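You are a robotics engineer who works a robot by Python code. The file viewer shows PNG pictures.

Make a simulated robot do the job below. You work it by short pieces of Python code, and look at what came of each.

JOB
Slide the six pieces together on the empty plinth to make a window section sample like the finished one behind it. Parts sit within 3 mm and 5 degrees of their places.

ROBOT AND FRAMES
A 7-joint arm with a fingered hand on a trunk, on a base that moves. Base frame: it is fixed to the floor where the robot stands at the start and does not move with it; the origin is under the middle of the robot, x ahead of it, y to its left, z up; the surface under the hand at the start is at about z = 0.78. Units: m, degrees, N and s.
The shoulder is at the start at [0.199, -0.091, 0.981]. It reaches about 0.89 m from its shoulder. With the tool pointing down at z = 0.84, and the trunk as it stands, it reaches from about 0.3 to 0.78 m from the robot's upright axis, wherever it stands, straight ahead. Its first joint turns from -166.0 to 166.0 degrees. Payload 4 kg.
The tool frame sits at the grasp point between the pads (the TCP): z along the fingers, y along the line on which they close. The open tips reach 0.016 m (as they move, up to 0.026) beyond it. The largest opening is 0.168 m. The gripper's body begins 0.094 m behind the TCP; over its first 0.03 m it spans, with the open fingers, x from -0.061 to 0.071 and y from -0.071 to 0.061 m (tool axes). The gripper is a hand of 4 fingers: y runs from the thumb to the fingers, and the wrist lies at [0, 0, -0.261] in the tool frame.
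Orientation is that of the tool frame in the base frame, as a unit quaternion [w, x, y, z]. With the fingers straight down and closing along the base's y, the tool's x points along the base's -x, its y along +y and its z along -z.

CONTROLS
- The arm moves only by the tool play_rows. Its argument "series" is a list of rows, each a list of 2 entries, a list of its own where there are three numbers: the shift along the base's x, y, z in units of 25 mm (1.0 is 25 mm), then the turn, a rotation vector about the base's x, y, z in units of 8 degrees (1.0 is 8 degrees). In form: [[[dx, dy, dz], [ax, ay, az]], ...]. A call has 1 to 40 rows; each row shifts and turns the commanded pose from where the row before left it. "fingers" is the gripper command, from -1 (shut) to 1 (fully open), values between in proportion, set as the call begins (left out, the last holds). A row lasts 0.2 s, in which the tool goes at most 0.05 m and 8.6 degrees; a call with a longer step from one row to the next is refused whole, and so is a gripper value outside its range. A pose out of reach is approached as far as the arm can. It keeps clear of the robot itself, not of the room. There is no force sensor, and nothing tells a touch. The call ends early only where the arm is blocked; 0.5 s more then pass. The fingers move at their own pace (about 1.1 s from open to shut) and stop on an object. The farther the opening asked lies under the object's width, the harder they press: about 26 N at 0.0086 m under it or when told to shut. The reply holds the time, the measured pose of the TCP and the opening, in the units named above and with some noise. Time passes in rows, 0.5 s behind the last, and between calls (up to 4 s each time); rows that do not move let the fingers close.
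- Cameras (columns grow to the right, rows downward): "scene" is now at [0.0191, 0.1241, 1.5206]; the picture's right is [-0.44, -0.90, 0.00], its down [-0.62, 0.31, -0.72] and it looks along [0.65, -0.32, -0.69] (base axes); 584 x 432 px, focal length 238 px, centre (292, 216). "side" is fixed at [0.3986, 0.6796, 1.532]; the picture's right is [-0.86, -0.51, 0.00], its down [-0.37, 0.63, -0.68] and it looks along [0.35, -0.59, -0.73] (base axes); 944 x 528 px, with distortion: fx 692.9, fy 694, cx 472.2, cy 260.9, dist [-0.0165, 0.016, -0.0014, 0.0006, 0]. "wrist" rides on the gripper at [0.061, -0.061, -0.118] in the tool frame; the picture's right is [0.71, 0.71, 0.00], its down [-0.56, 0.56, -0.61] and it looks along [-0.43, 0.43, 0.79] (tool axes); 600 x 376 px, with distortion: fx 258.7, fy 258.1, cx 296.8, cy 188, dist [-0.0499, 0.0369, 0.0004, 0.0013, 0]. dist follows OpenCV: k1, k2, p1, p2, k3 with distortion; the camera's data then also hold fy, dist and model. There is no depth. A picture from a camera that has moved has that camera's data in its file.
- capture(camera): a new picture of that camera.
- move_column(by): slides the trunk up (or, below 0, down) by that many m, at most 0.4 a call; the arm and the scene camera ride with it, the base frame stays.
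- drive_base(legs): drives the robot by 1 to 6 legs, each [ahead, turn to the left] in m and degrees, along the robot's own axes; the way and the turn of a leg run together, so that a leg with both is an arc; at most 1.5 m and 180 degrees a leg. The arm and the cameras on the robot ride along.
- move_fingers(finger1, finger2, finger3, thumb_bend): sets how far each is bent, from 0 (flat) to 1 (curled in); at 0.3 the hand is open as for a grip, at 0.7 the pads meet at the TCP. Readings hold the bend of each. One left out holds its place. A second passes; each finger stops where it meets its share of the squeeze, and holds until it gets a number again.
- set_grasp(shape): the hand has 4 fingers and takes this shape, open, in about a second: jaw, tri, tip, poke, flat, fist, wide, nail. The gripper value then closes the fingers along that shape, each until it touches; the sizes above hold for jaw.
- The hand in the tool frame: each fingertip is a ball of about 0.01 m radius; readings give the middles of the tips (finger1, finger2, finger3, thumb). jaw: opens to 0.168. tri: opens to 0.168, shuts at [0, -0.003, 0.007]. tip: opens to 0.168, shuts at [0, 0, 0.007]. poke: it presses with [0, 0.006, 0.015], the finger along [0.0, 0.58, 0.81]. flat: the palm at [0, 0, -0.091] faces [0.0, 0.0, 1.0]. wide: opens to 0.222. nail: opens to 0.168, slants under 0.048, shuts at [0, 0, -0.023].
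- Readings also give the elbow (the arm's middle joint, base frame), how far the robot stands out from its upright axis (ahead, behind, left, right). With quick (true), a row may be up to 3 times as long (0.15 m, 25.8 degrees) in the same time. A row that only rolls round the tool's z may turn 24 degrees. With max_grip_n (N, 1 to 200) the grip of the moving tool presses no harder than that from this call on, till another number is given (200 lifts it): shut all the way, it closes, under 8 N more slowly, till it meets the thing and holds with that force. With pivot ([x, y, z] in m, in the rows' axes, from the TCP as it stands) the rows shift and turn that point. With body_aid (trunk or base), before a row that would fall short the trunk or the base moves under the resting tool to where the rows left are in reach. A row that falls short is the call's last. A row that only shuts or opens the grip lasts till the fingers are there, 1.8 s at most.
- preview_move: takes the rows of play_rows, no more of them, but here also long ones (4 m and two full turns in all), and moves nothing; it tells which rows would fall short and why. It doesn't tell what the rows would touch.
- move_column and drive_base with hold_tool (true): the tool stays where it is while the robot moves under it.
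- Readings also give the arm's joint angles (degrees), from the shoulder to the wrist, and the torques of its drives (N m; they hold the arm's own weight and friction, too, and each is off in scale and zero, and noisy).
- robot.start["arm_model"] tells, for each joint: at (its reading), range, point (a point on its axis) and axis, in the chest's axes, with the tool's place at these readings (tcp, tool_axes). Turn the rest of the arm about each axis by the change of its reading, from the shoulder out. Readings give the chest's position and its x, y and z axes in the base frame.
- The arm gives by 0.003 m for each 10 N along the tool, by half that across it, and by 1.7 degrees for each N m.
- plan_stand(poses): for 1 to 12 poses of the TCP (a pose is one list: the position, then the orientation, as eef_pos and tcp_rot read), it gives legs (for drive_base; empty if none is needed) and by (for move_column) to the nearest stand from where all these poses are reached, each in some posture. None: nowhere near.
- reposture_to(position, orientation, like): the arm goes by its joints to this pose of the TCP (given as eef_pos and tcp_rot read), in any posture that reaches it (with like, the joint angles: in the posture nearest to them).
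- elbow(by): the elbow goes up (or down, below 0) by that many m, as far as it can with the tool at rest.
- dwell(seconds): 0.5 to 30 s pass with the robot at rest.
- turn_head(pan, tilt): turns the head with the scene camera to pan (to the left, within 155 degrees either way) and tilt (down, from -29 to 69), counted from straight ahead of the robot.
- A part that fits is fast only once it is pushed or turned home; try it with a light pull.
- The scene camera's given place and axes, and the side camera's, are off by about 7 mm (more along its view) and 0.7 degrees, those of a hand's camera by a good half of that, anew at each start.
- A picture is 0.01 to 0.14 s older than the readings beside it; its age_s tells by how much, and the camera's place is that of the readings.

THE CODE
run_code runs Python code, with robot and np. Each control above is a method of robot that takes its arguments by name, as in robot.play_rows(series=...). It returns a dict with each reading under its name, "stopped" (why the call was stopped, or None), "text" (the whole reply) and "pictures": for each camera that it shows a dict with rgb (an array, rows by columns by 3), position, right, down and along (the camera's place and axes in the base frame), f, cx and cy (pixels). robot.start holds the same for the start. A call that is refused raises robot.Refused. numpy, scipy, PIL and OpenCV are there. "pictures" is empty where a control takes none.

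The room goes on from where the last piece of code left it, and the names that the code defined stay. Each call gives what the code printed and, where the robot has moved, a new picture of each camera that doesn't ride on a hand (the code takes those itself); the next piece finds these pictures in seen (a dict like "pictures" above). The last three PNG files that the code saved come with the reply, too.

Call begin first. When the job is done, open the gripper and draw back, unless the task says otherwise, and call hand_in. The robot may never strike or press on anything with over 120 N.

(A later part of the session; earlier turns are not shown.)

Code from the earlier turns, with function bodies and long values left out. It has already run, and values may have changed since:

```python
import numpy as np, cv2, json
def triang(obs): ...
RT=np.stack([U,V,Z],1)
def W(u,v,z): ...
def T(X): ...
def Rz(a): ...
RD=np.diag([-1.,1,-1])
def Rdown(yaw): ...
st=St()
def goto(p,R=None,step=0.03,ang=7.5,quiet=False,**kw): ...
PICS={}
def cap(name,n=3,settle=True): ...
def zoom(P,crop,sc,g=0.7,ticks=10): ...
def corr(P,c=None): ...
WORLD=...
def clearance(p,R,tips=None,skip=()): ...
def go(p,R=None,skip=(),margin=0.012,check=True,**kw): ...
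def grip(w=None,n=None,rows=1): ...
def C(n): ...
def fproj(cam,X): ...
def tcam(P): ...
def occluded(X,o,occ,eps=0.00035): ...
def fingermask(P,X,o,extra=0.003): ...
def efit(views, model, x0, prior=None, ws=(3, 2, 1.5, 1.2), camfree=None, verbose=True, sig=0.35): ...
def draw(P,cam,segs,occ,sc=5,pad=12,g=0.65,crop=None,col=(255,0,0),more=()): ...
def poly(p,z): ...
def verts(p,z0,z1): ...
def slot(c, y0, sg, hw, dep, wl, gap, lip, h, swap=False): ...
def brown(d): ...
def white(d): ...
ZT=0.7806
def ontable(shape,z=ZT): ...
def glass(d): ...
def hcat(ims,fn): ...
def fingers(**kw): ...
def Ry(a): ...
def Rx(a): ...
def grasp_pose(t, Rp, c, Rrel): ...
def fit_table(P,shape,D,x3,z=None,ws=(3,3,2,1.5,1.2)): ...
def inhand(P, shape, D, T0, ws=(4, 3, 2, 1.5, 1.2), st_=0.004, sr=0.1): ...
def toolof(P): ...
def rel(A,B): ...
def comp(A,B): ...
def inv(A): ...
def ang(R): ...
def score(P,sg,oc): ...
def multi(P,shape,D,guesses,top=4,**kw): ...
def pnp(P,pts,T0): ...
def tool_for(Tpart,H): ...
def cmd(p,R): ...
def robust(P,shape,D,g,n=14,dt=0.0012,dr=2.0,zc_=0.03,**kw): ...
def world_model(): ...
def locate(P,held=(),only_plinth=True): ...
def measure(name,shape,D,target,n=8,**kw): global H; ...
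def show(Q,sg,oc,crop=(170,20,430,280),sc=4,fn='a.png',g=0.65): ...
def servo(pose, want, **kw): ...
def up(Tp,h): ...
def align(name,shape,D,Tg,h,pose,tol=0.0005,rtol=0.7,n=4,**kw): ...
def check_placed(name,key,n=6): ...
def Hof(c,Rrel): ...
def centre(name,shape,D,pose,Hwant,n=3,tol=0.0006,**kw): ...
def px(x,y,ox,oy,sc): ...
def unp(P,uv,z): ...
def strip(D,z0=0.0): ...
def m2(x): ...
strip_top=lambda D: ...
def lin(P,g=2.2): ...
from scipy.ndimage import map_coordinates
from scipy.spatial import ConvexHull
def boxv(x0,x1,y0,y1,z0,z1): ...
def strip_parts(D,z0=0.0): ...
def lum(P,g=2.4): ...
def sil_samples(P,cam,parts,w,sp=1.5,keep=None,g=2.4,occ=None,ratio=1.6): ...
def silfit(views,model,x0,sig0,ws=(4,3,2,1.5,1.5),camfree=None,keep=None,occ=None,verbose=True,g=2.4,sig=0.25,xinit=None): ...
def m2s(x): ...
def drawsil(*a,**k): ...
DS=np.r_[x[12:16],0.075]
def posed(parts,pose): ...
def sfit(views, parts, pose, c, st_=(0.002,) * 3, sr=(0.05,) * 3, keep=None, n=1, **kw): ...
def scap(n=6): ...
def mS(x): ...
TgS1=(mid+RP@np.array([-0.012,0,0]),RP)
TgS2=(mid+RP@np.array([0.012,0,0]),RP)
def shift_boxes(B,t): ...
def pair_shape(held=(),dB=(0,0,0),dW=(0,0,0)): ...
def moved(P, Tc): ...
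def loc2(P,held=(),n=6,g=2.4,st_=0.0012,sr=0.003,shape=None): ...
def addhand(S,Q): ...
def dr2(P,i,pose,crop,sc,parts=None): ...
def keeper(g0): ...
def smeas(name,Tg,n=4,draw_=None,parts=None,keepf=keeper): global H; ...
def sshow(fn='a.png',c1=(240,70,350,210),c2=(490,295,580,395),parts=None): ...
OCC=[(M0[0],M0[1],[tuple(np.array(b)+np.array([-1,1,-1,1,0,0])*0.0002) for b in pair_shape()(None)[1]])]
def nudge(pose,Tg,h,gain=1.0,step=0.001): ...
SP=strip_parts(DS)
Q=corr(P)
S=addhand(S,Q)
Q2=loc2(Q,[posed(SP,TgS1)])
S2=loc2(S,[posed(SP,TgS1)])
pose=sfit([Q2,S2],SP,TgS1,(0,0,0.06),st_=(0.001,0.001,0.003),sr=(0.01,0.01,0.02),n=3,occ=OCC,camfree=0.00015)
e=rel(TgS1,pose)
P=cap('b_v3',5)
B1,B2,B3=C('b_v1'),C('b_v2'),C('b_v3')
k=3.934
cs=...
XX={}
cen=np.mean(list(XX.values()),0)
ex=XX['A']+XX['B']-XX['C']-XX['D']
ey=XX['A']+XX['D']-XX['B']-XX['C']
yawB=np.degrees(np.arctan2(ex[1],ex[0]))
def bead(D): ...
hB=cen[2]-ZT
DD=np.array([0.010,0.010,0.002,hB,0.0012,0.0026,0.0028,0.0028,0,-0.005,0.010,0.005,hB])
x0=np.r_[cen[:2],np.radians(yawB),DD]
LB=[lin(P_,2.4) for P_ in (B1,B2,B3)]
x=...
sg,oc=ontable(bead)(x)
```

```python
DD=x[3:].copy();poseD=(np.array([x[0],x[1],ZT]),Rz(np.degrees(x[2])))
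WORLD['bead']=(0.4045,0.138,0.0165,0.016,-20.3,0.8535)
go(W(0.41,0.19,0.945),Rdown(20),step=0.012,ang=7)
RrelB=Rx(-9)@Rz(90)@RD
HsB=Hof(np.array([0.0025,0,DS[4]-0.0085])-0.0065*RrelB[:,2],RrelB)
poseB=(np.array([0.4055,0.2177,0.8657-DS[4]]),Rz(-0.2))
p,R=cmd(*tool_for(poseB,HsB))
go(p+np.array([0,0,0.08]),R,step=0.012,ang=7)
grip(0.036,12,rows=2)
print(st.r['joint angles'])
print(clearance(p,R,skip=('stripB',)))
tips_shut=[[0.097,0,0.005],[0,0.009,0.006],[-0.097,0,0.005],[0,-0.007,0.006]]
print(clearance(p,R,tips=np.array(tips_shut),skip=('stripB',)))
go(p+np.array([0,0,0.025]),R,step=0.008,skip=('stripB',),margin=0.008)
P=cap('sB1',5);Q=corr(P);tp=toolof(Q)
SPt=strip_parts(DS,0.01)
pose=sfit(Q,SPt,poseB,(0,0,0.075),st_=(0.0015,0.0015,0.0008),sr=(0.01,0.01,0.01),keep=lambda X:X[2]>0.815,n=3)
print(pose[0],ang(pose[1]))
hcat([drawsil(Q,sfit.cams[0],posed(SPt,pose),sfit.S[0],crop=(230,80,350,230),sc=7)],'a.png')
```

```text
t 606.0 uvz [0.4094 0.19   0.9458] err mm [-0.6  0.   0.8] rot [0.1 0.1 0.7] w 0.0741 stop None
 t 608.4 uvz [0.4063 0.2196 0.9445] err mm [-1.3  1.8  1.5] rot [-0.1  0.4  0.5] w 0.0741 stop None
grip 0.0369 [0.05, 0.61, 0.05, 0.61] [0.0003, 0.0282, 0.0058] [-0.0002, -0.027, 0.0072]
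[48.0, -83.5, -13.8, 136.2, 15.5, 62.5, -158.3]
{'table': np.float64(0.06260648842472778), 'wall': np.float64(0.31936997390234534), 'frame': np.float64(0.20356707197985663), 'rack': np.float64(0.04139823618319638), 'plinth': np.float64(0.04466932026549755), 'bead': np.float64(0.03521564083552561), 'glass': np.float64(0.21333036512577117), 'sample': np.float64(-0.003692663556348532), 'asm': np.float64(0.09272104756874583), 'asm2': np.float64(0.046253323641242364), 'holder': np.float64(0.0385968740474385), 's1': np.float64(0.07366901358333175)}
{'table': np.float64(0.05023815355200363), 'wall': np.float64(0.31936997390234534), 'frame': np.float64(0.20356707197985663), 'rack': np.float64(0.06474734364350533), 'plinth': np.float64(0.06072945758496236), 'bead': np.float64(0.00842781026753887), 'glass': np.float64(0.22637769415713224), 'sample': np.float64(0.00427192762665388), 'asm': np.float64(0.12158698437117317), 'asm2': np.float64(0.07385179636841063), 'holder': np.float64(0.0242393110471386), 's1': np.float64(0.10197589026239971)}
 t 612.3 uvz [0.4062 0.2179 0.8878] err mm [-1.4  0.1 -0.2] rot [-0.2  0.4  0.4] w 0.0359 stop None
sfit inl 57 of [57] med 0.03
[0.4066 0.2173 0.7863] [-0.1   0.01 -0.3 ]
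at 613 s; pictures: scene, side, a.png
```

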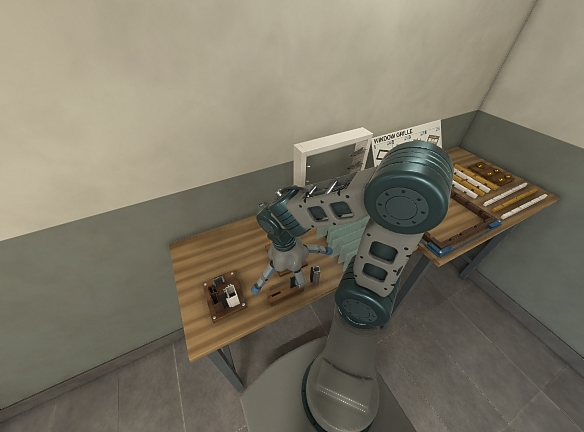

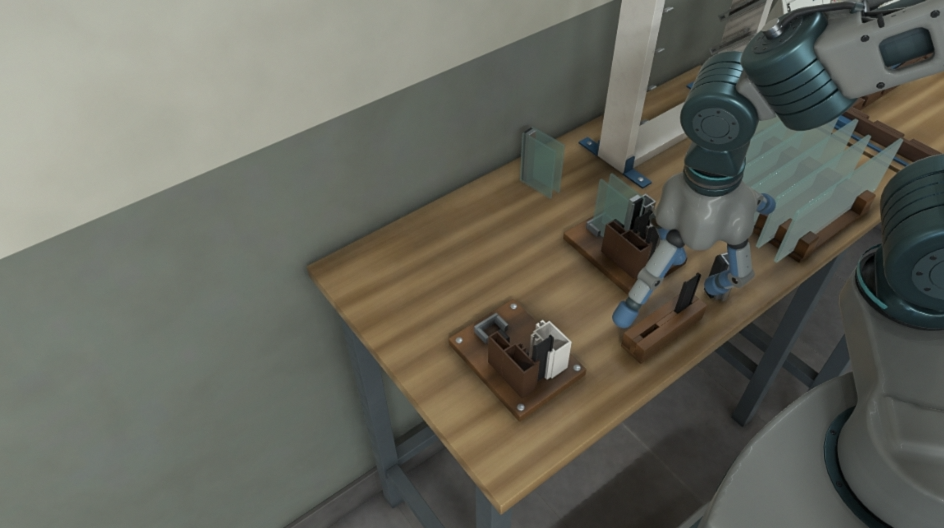

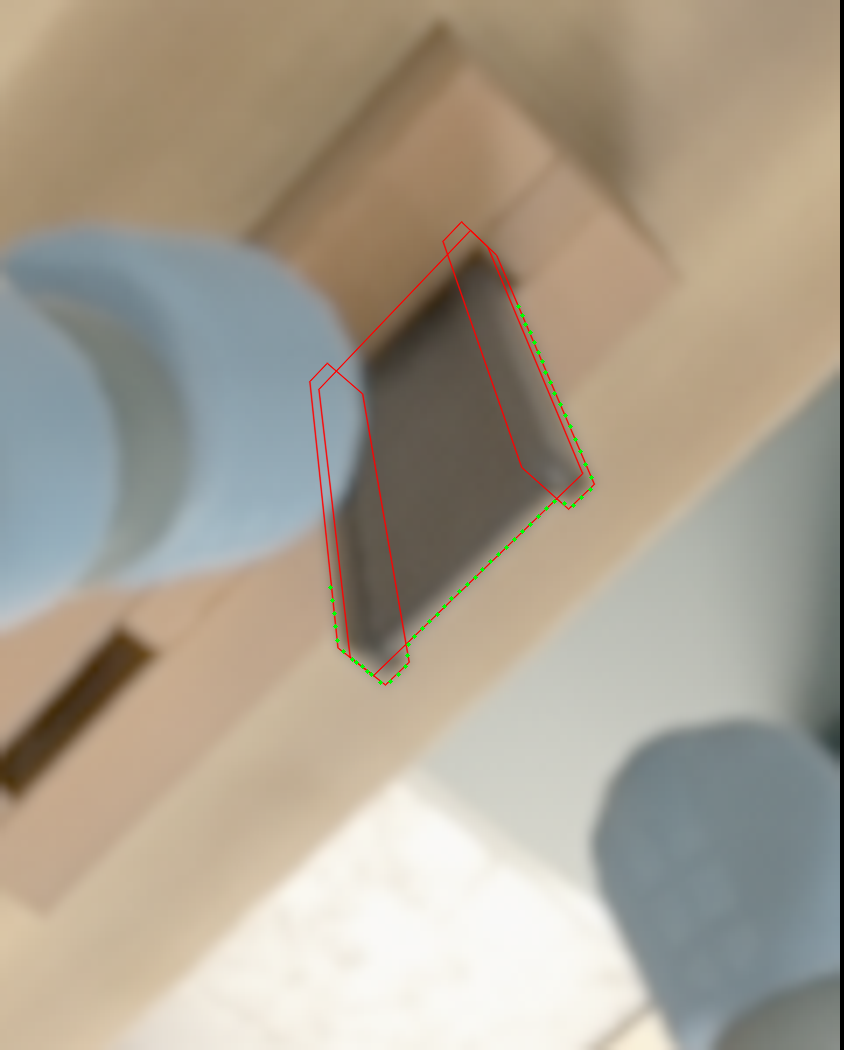

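```python
WORLD['sample']=(0.5419,0.1828,0.0725,0.055,0,0.797)
WORLD['sampleP']=(0.522,0.1828,0.036,0.039,0,0.851)
WORLD['sampleS']=(0.5075,0.1857,0.016,0.015,0,0.876)
WORLD['sampleG']=(0.566,0.173,0.037,0.029,0,0.893)
print({k:round(float(v),4) for k,v in clearance(p,R,skip=('stripB',)).items()})
go(p,R,step=0.005,skip=('stripB',),margin=0.008)
for i in range(3):
    P=cap('sB2',5);Q=corr(P);tp=toolof(Q)
    pose=sfit(Q,SPt,poseB,(0,0,0.075),st_=(0.0015,0.0015,0.0008),sr=(0.01,0.01,0.01),keep=lambda X:X[2]>0.815,n=3)
    want=comp(pose,inv(HsB));d=want[0]-tp[0];dR=want[1]@tp[1].T
    print(pose[0],ang(pose[1]),'tool err',np.round(d*1000,1),ang(dR))
    if np.abs(d[:2]).max()<0.0009 and abs(d[2])<0.0015 or i==2: break
    goto(st.p+0.7*RT@d,st.R,step=0.004)
hcat([drawsil(Q,sfit.cams[0],posed(SPt,pose),sfit.S[0],crop=(240,100,360,230),sc=8)],'a.png')
```

```text
{'table': 0.0626, 'wall': 0.3194, 'frame': 0.2036, 'rack': 0.0414, 'plinth': 0.0447, 'bead': 0.0352, 'glass': 0.2133, 'sample': 0.0568, 'asm': 0.0927, 'asm2': 0.0463, 'holder': 0.0378, 's1': 0.0737, 'sampleP': 0.0332, 'sampleS': 0.0289, 'sampleG': 0.052}
 t 614.4 uvz [0.4055 0.2193 0.8646] err mm [-2.1  1.5  1.6] rot [-0.1  0.4  0.4] w 0.0359 stop None
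sfit inl 79 of [79] med 0.07
[0.4055 0.2172 0.7866] [-0.22 -0.27 -0.17] tool err [-0.1  1.  -0.1] [-0.13 -1.    0.04]
 t 615.5 uvz [0.4056 0.2196 0.8646] err mm [-1.9  1.1  1.7] rot [-0.1  0.4  0.5] w 0.0359 stop None
sfit inl 79 of [79] med 0.01
[0.4054 0.217  0.786 ] [-0.07 -0.23 -0.18] tool err [-0.5  0.1 -0. ] [-0.07 -0.82  0.02]
at 616 s; pictures: scene, side, a.png
```

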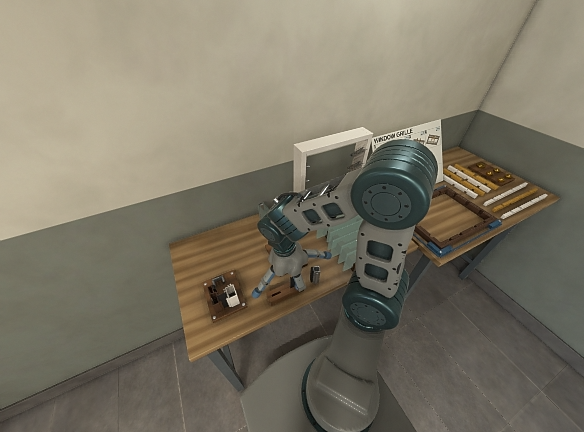

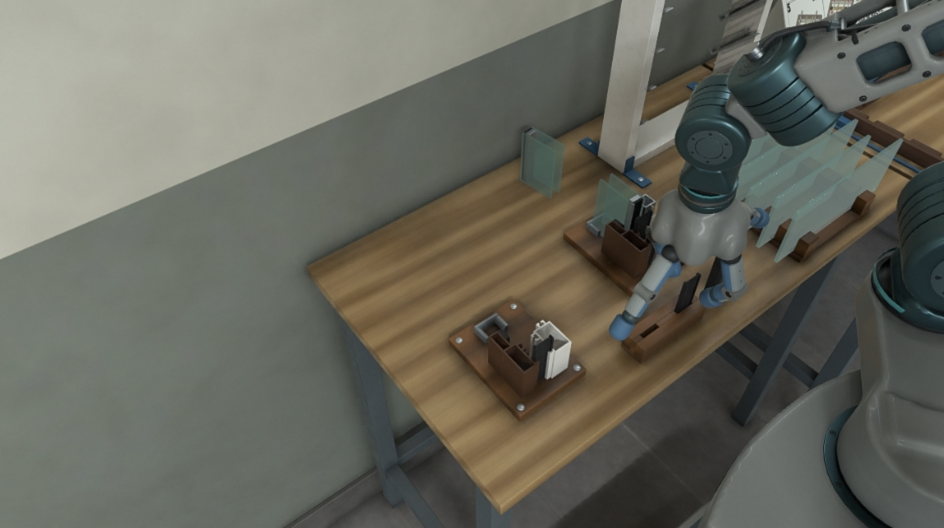

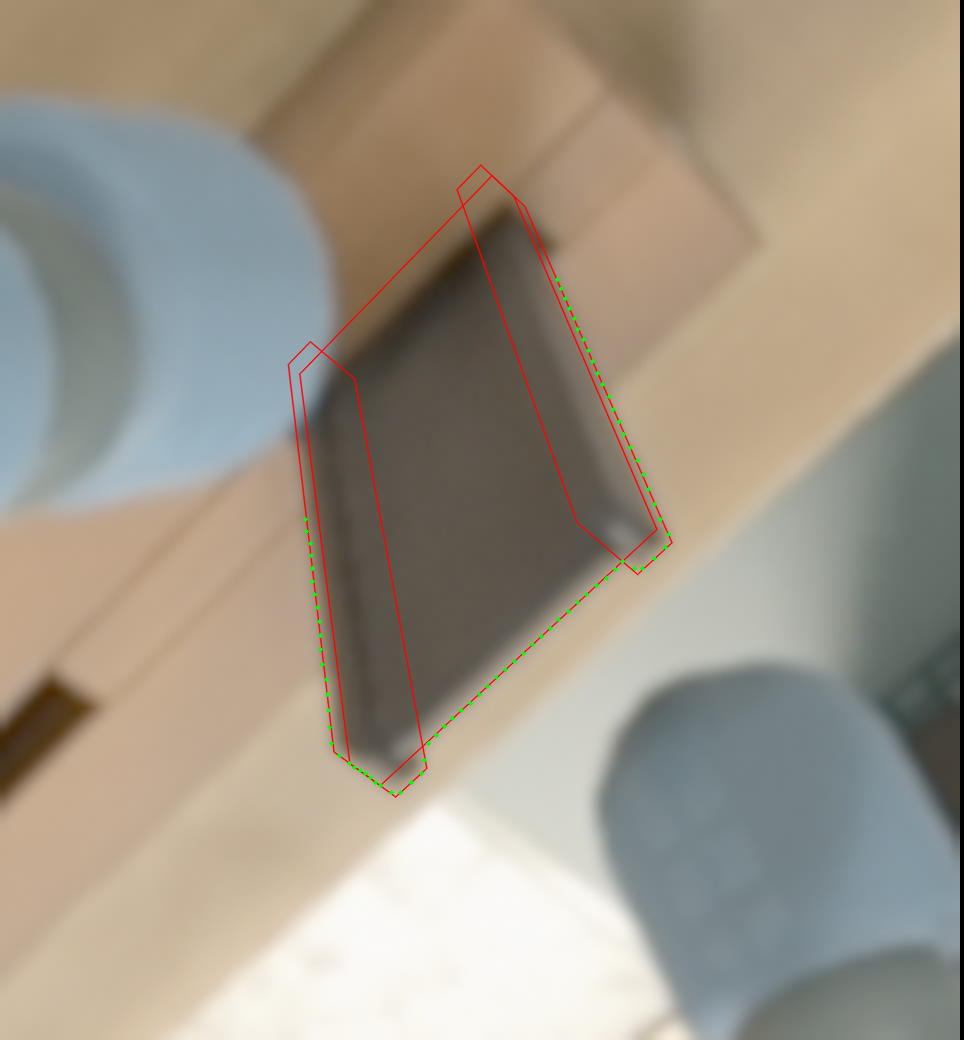

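```python
H=rel(tp,pose)
grip(0.012,12,rows=2)
grip(None,12,rows=4)
Pa=cap('sB3',3)
goto(st.p+np.array([0,0,0.010]),st.R,step=0.002)
goto(st.p+np.array([0,0,0.020]),st.R,step=0.003)
goto(st.p+np.array([0,0,0.035]),st.R,step=0.007)
WORLD.pop('stripB')
P=cap('sB4',5);S=scap(5);Q=corr(P);S=addhand(S,Q);tp=toolof(Q);g0=comp(tp,H)
pose=sfit([Q,S],SP,g0,(0,0,0.07),n=8,camfree=0.0007,keep=keeper(g0))
tpc=(tp[0]+(sfit.cams[0][3]-tcam(Q)[3]),tp[1])
H=rel(tpc,pose);print(pose[0],ang(pose[1]),H[0]*1000,comp(H,(np.array([0,0,DS[4]]),np.eye(3)))[0]*1000)
hcat([zoom(Pa,(240,90,360,230),5,g=0.5),drawsil(Q,sfit.cams[0],posed(SP,pose),sfit.S[0],crop=(240,90,360,230),sc=5),drawsil(S,sfit.cams[1],posed(SP,pose),sfit.S[1],crop=(660,220,740,320),sc=7)],'a.png')
```

```text
grip 0.0131 [0.05, 0.67, 0.04, 0.67] [-0.0005, 0.0164, 0.0076] [0.0004, -0.0159, 0.0052]
grip 0.0016 [0.21, 0.71, 0.24, 0.73] [-0.0006, 0.008, 0.0053] [-0.0001, -0.0085, 0.0052]
 t 622.1 uvz [0.4072 0.2192 0.8736] err mm [-0.4  0.7  0.7] rot [-0.1  0.4  0.5] w 0.0002 stop None
 t 623.8 uvz [0.4058 0.2194 0.894 ] err mm [-1.7  0.9  1.1] rot [-0.1  0.4  0.5] w 0.0002 stop None
 t 625.2 uvz [0.4054 0.2201 0.9281] err mm [-2.1  1.6  0.2] rot [-0.1  0.4  0.5] w 0.0002 stop None
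sfit inl 132 of [72, 62] med 0.04
[0.4053 0.218  0.8538] [-0.06  0.69 -0.29] [-11.5521   1.6871  75.2087] [ 0.9704  1.5339 -3.6025]
at 626 s; pictures: scene, side, a.png
```

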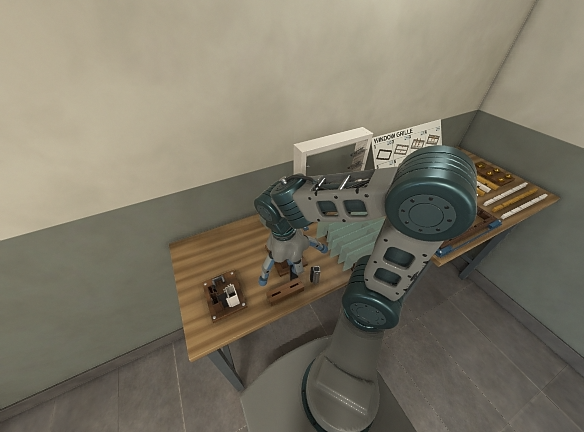

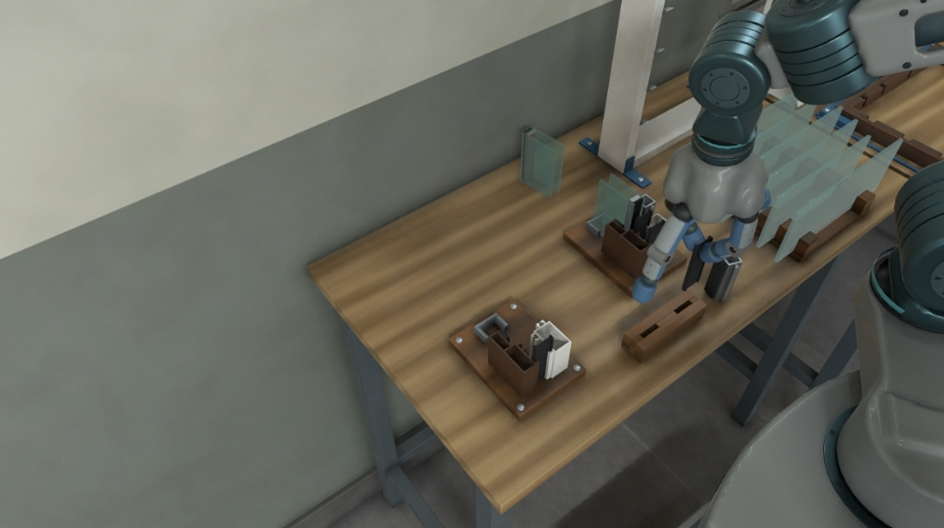

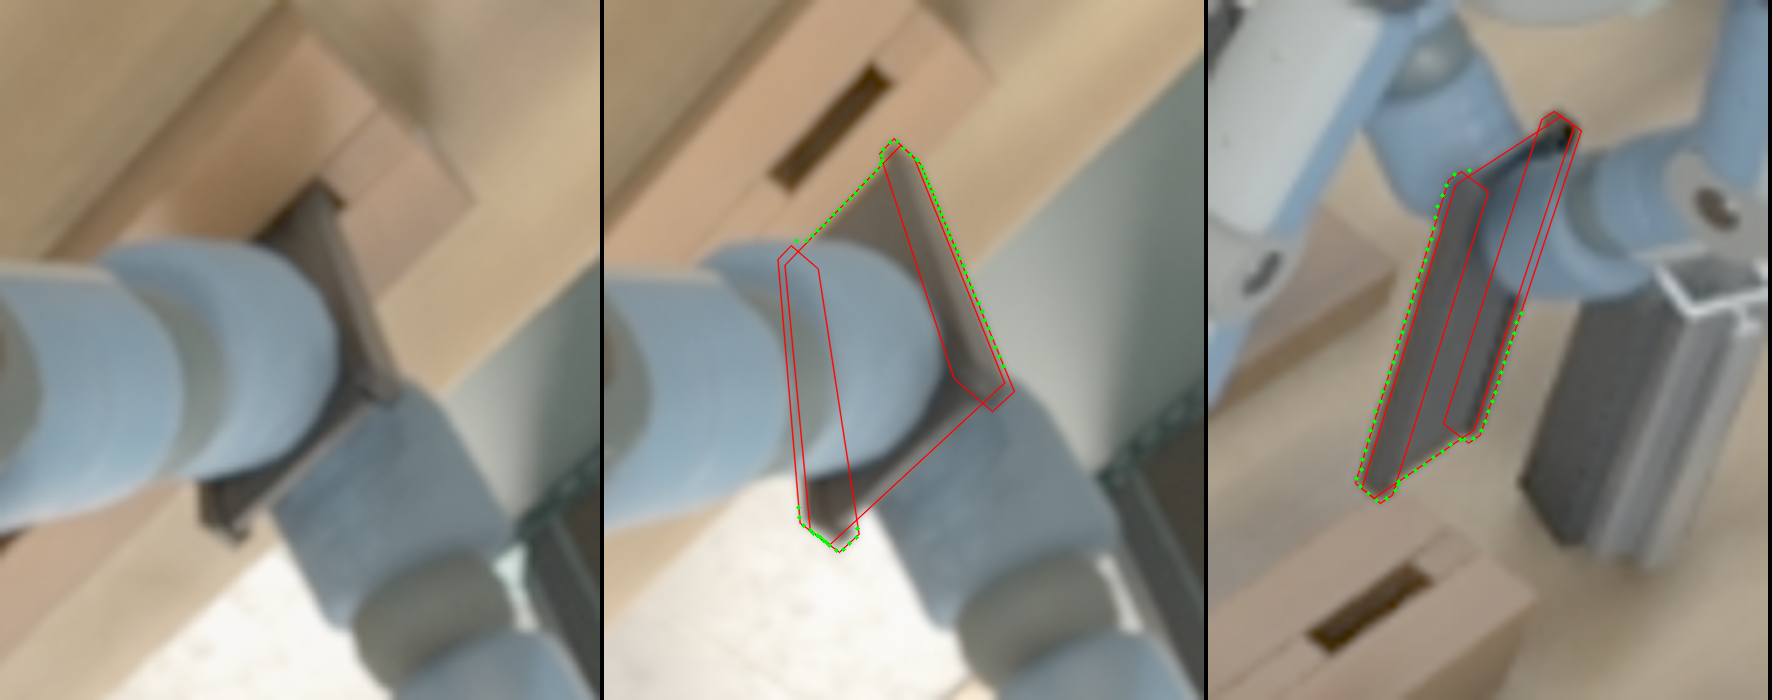

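```python
go(st.p+np.array([0,0,0.04]),st.R,step=0.008)
p,R=cmd(*tool_for(up(TgS2,0.102),H))
go(p,R,step=0.01)
p,R=cmd(*tool_for(up(TgS2,0.066),H))
go(p,R,step=0.005)
EXTRA=[posed(SP,TgS1)]
OCC=OCC[:1]+[(TgS1[0],TgS1[1],strip(DS)[1])]
pose=smeas('sB5',TgS2,n=6);sshow(c1=(230,80,350,220),c2=(480,280,570,380))
```

```text
t 627.2 uvz [0.4057 0.2197 0.9697] err mm [-1.9  1.2  1.8] rot [-0.1  0.4  0.5] w 0.0002 stop None
 t 632.3 uvz [0.466  0.4355 0.9729] err mm [-1.7  0.6  1.4] rot [-0.1  0.5  0.8] w 0.0014 stop None
 t 634.3 uvz [0.466  0.4365 0.9362] err mm [-1.7  1.6  0.7] rot [-0.1  0.5  0.8] w 0.0014 stop None
loc2 score 235.80624649158182 shift [ 1.66 -0.78  1.67] [-0.1   0.01 -0.1 ]
loc2 score 109.30893481385206 shift [-1.91  1.46  2.59] [0.02 0.04 0.04]
sfit inl 85 of [42, 55] med 0.12
H [-10.   -1.1  75.1] | part - target mm [ 1.09 -1.42 65.8 ] deg [-1.31 -1.43  0.22]
at 635 s; pictures: scene, side, a.png
```

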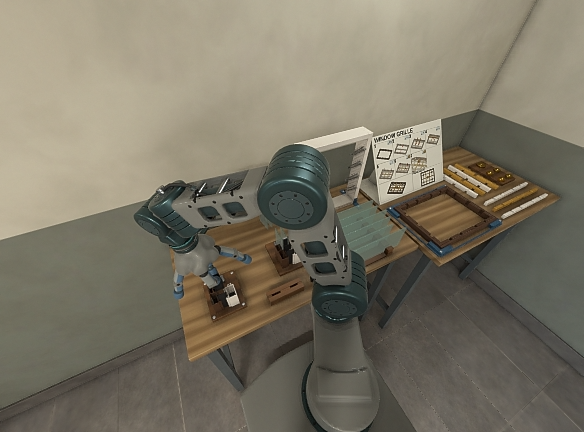

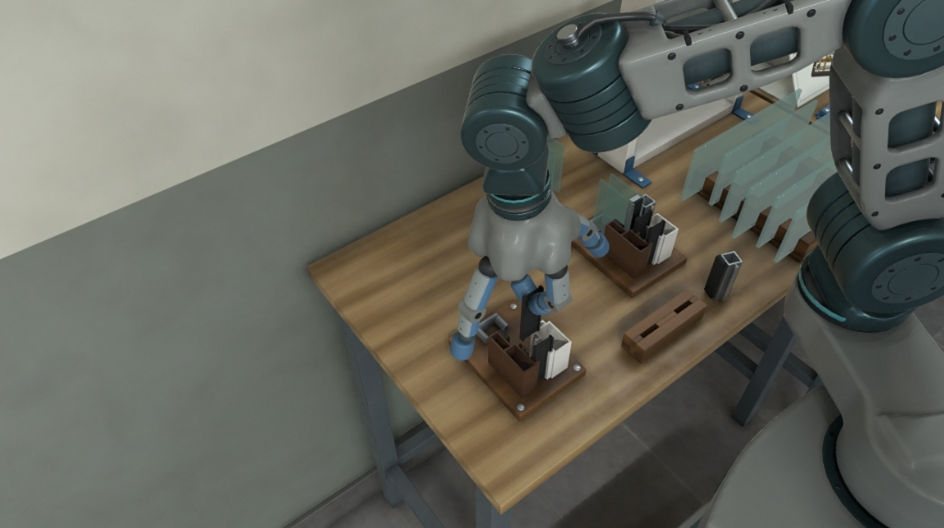

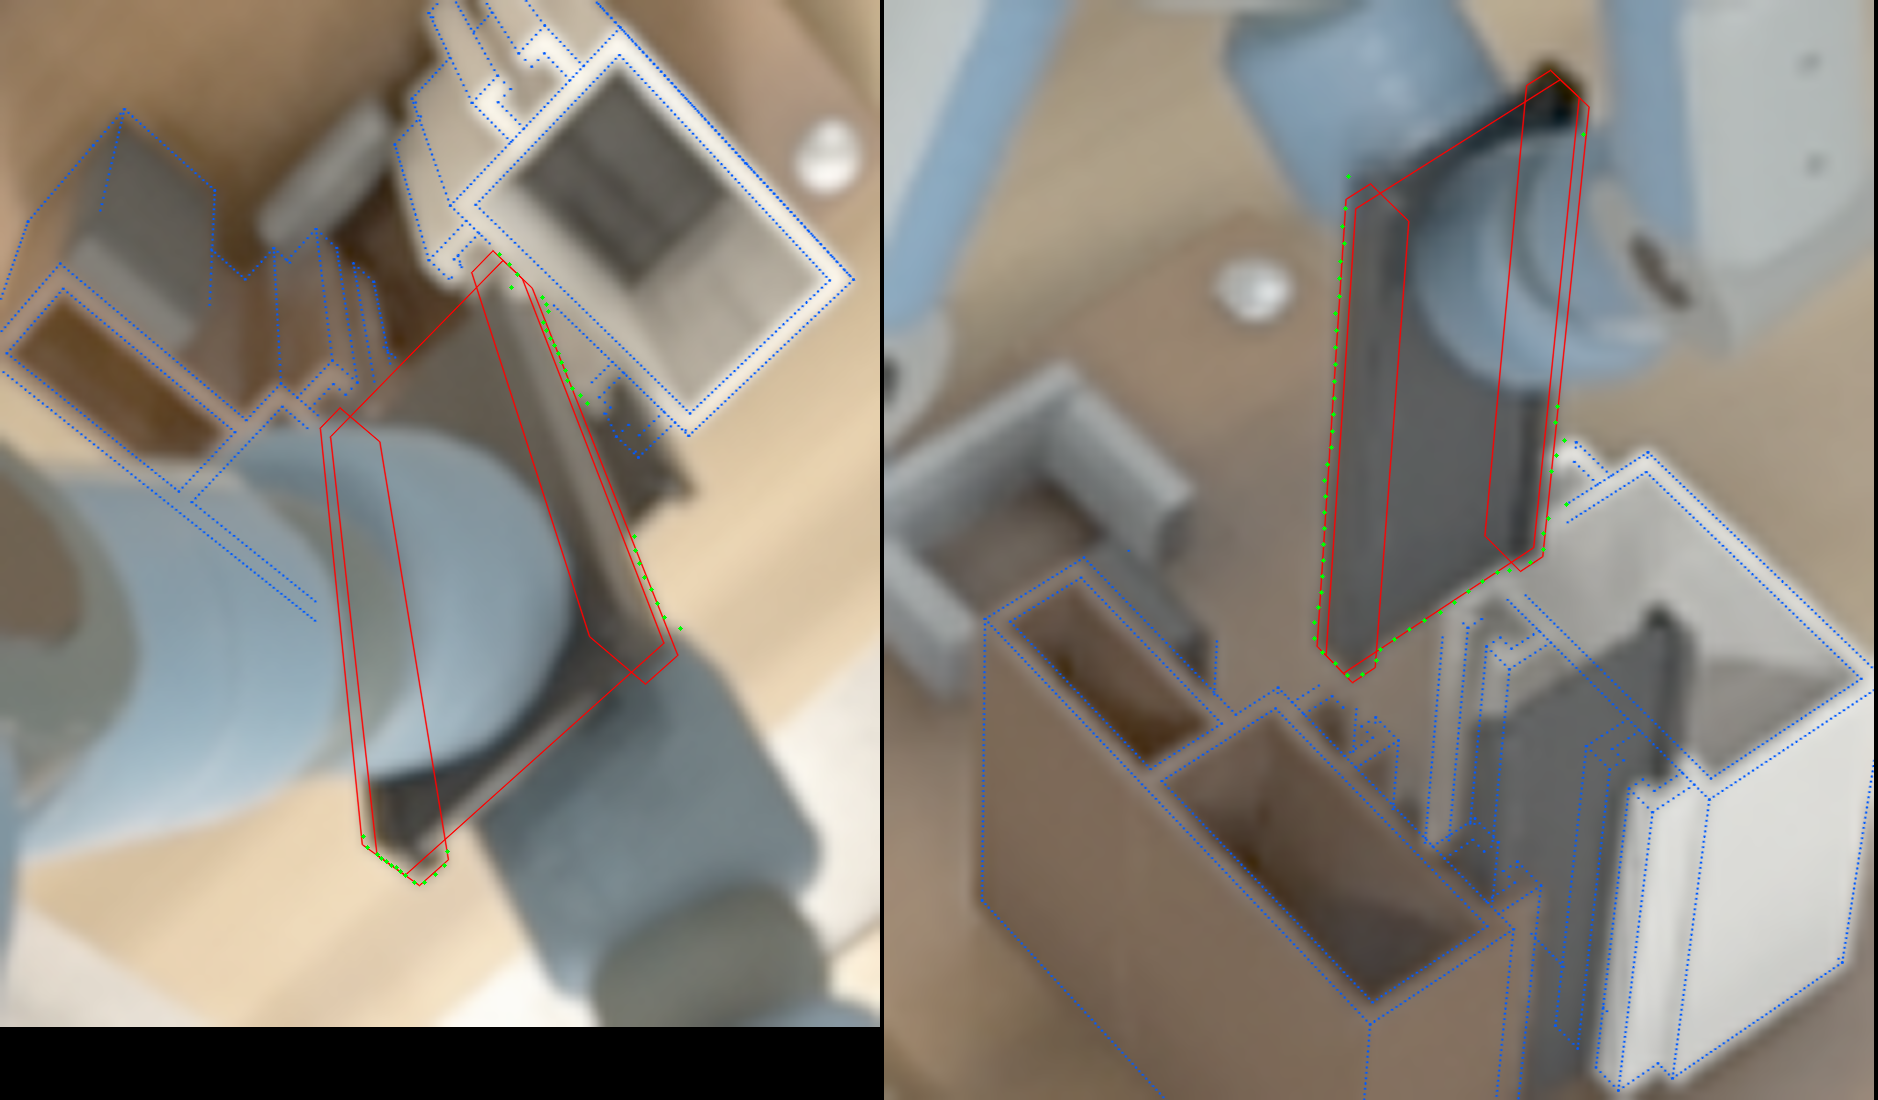

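```python
def swap(Q2,ref):
    Z={k:v for k,v in Q2.items() if k!='spl' and not k.startswith('L')};Z['m']=ref['m'];return Z
def sfit2(Q2,S2,ref,parts,g0,keep,n=4):
    pose=sfit([swap(Q2,ref),S2],parts,g0,(0,0,0.06),n=n,camfree=0.00015,keep=keep,occ=None,st_=(0.0015,)*3,sr=(0.02,)*3)
    return pose
def smeas2(name,Tg,ref,n=4,parts=None,keepf=keeper,new=True):
    global H
    parts=parts or SP
    if new: P=cap(name,5);S=scap(5);PICS[name+'_side']=S
    P=PICS[name];S=PICS[name+'_side']
    Q=corr(P);S=addhand(S,Q)
    g0=comp(toolof(Q),H)
    held=[posed(parts,g0)]+EXTRA
    Q2=loc2(Q,held,n=6);S2=loc2(S,held,n=4)
    tp=toolof(Q2);g0=comp(tp,H);S2=addhand(S2,Q2)
    print('  predicted from wrist alone',np.round(rel(Tg,g0)[0]*1000,2))
    pose=sfit2(Q2,S2,ref,parts,g0,keepf(g0) if keepf else None,n)
    e=rel(Tg,pose)
    print('H',np.round(rel(tp,pose)[0]*1000,1),'| part - target mm',np.round(e[0]*1000,2),'deg',ang(e[1]))
    smeas.last=(Q2,S2,pose)
    return pose
Q=corr(PICS['sB4']);S=addhand(S,Q) if False else None
H=(np.array([-11.5521,1.6871,75.2087])/1000,H[1])
# restore the in-hand rotation from the clean picture
Q=corr(PICS['sB4']);g0=comp(toolof(Q),(H[0],HsB[1]))
po=sfit([Q],SP,g0,(0,0,0.0),st_=(0.0004,)*3,sr=(0.03,)*3,n=5,keep=keeper(g0));H=rel(toolof(Q),po);print(H[0]*1000,ang(po[1]))
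REF=PICS['sB4']
pose=smeas2('sB5',TgS2,REF,new=False);sshow(c1=(230,80,350,220),c2=(480,280,570,380))
```

```text
sfit inl 71 of [72] med 0.03
[-11.6182   1.7018  75.2832] [-0.04  0.63 -0.4 ]
loc2 score 235.91804487659826 shift [ 1.66 -0.78  1.67] [-0.1   0.01 -0.1 ]
loc2 score 109.31268739025295 shift [-1.93  1.47  2.62] [0.02 0.03 0.04]
  predicted from wrist alone [-1.75  0.14 65.44]
sfit inl 109 of [70, 55] med 0.13
H [-11.    0.7  72.7] | part - target mm [-0.67 -0.11 68.08] deg [0.47 1.25 0.78]
at 635 s; pictures: a.png
```

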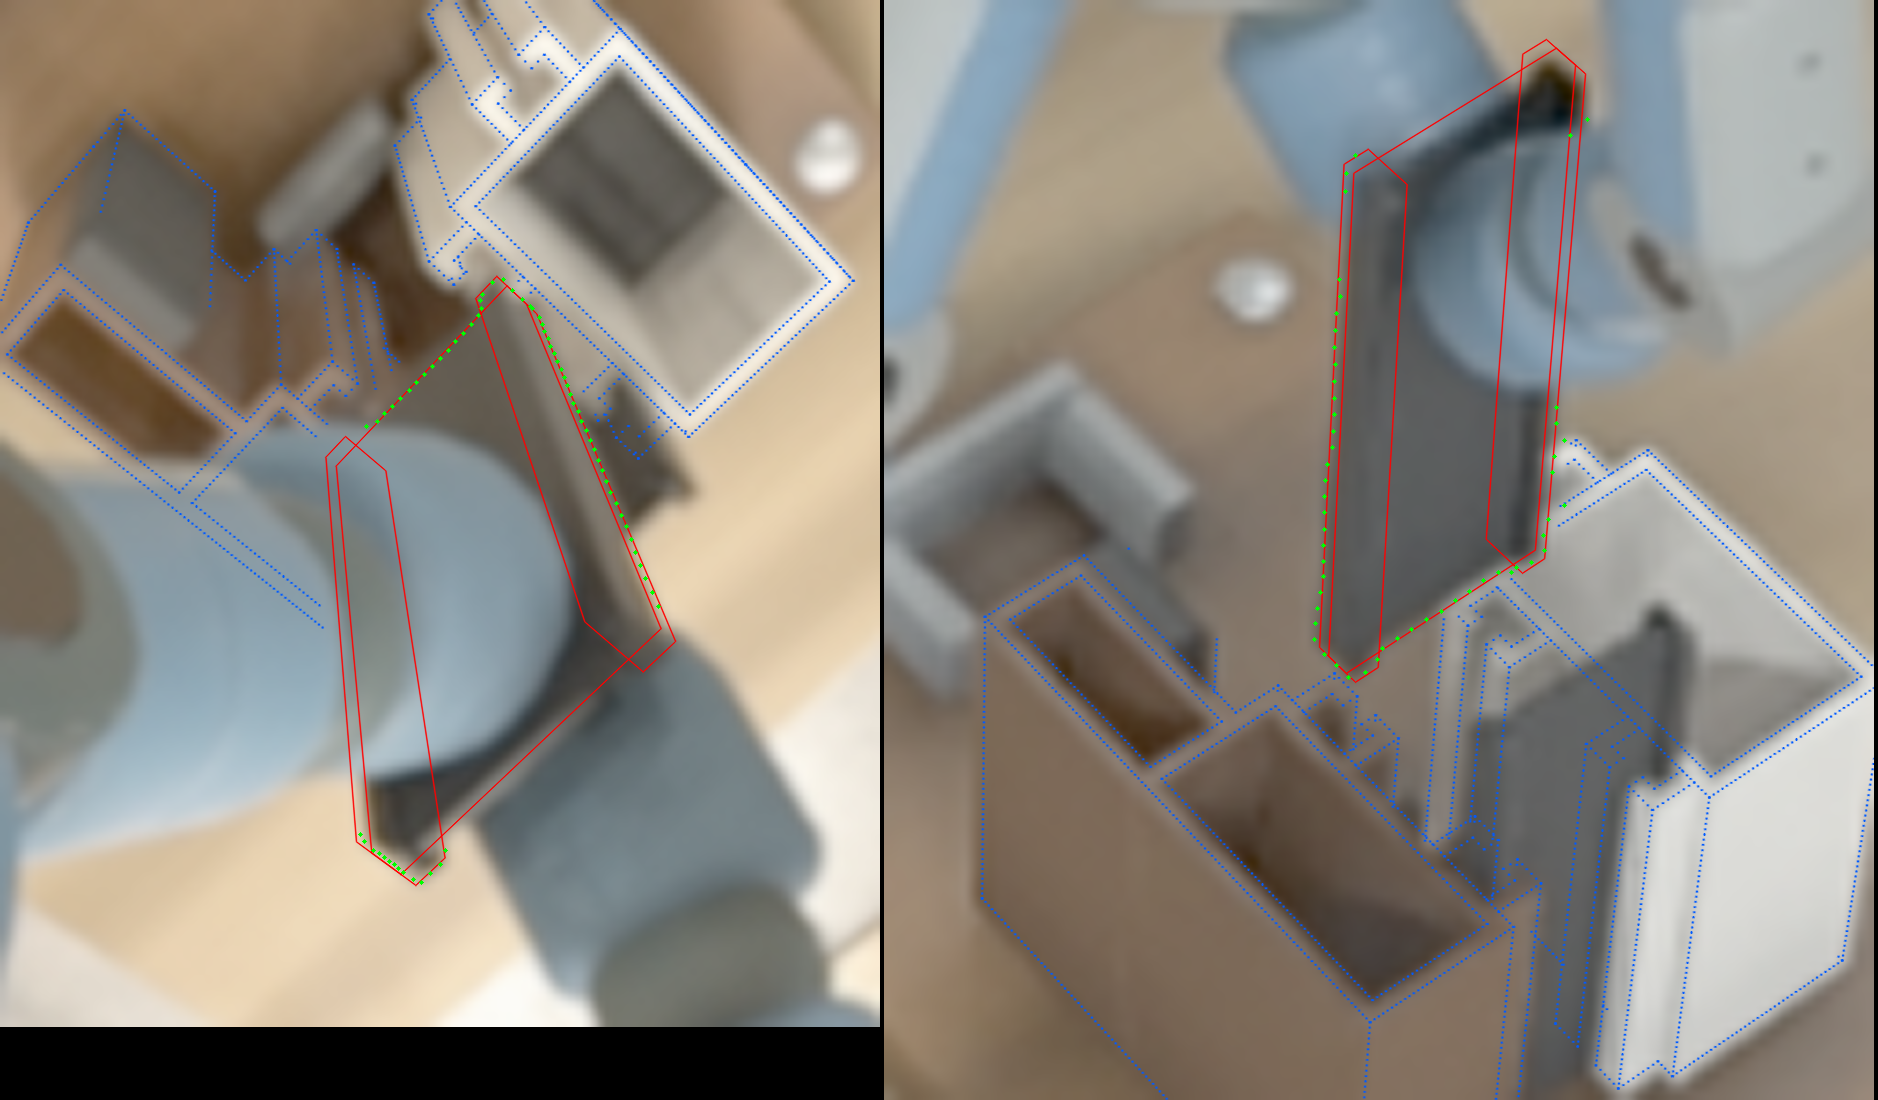

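```python
Q2,S2,pose=smeas.last
Qr=corr(REF);pr=posed(SP,comp(toolof(Qr),H))
a=drawsil(Qr,tcam(Qr),pr,None,crop=(265,105,330,205),sc=11,g=0.45)
b=drawsil(swap(Qr,PICS['sB5']),tcam(Qr),pr,None,crop=(265,105,330,205),sc=11,g=0.45)
hcat([a,b],'a.png')
print(st.r['fingertips'],REF['tips'],PICS['sB5']['tips'])
```

```text
[[0.0987, 0.0001, 0.0049], [-0.0006, 0.008, 0.0053], [-0.0977, 0.0007, 0.0046], [-0.0006, -0.008, 0.0046]] [[ 0.1007 -0.0001  0.0037]
 [-0.0006  0.008   0.0053]
 [-0.0977  0.0007  0.0046]
 [-0.0002 -0.0081  0.0064]] [[ 0.0987  0.0001  0.0049]
 [-0.0006  0.008   0.0053]
 [-0.0977  0.0007  0.0046]
 [-0.0006 -0.008   0.0046]]
at 635 s; pictures: a.png
```

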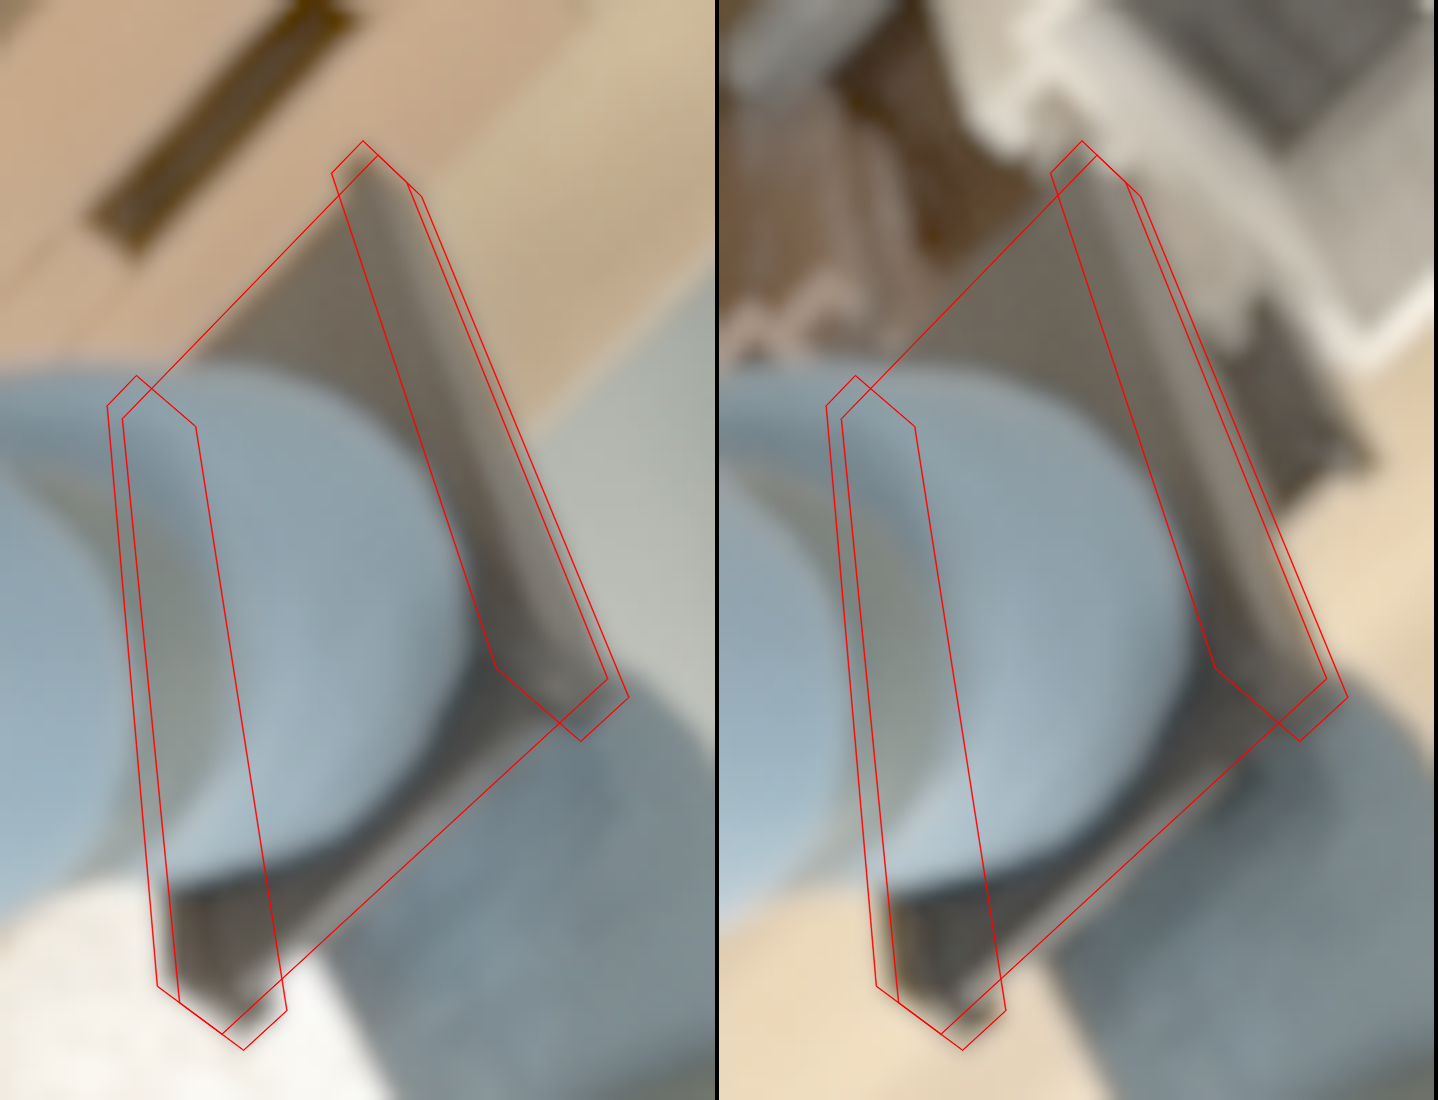

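```python
_sil0=sil_samples
BOTH=[False]
def sil_samples(P,cam,parts,w,sp=1.5,keep=None,g=2.4,occ=None,ratio=1.6):
    if not BOTH[0]: return _sil0(P,cam,parts,w,sp,keep,g,occ,ratio)
    key='LC%g'%g
    if key not in P: P[key]=(P['m']/255.)**g
    L=P[key];pr=[fproj(cam,V) for V in parts];hs=[ConvexHull(q) for q in pr];out=[]
    for k,(q,h) in enumerate(zip(pr,hs)):
        vs=h.vertices
        for i,j in zip(vs,np.roll(vs,-1)):
            Ln=np.linalg.norm(q[j]-q[i])
            if Ln<1.2: continue
            n=max(int(Ln/sp),1);tn=(q[j]-q[i])/Ln;nn=np.array([tn[1],-tn[0]])
            for f in (np.arange(n)+0.5)/n:
                X=parts[k][i]*(1-f)+parts[k][j]*f
                if keep is not None and not keep(X): continue
                pt=fproj(cam,X[None])[0]
                if any((h2.equations[:,:2]@(pt+0.3*nn)+h2.equations[:,2]).max()<0 for k2,h2 in enumerate(hs) if k2!=k): continue
                out.append((k,i,j,f,pt[0],pt[1],nn[0],nn[1],1.0 if min(f,1-f)*Ln>1.2 else 0.35,*X))
    o=np.array(out);ok=np.ones(len(o),bool)
    if 'tips' in P: ok&=~fingermask(P,o[:,9:12],cam[3],0.0015)
    if occ is not None: ok&=~occluded(o[:,9:12],cam[3],occ)
    o=o[ok];ds=np.arange(-w-1,w+1.01,0.125)
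    pts=o[:,None,4:6]+ds[None,:,None]*o[:,None,6:8]
    prof=np.stack([map_coordinates(L[...,c],[pts[...,1],pts[...,0]],order=3,mode='nearest') for c in range(3)],-1)
    gr=np.linalg.norm(prof[:,8:]-prof[:,:-8],axis=-1);dc=ds[4:-4]
    pk=np.zeros(gr.shape,bool);pk[:,1:-1]=(gr[:,1:-1]>=gr[:,:-2])&(gr[:,1:-1]>gr[:,2:])&(gr[:,1:-1]>0.004)
    sc=np.where(pk,gr**0.25*np.exp(-0.5*(dc/w)**2),0);j=sc.argmax(1);ok=sc.max(1)>0
    return o[ok],(o[:,4:6]+dc[j][:,None]*o[:,6:8])[ok]
BOTH[0]=True
g0=comp(toolof(Q2),H)
pose=sfit([Q2,S2],SP,g0,(0,0,0.06),n=6,camfree=0.00015,keep=keeper(g0),occ=OCC,st_=(0.001,)*3,sr=(0.02,)*3,ws=(2,1.5,1.5,1.2))
e=rel(TgS2,pose);print(np.round(rel(toolof(Q2),pose)[0]*1000,1),np.round(e[0]*1000,2),ang(e[1]))
smeas.last=(Q2,S2,pose);sshow(c1=(255,95,335,205),c2=(495,280,560,360))
```

```text
sfit inl 95 of [65, 56] med 0.16
[-11.    0.1  73.4] [-0.14 -0.15 67.42] [0.32 0.48 0.86]
at 635 s; pictures: a.png
```

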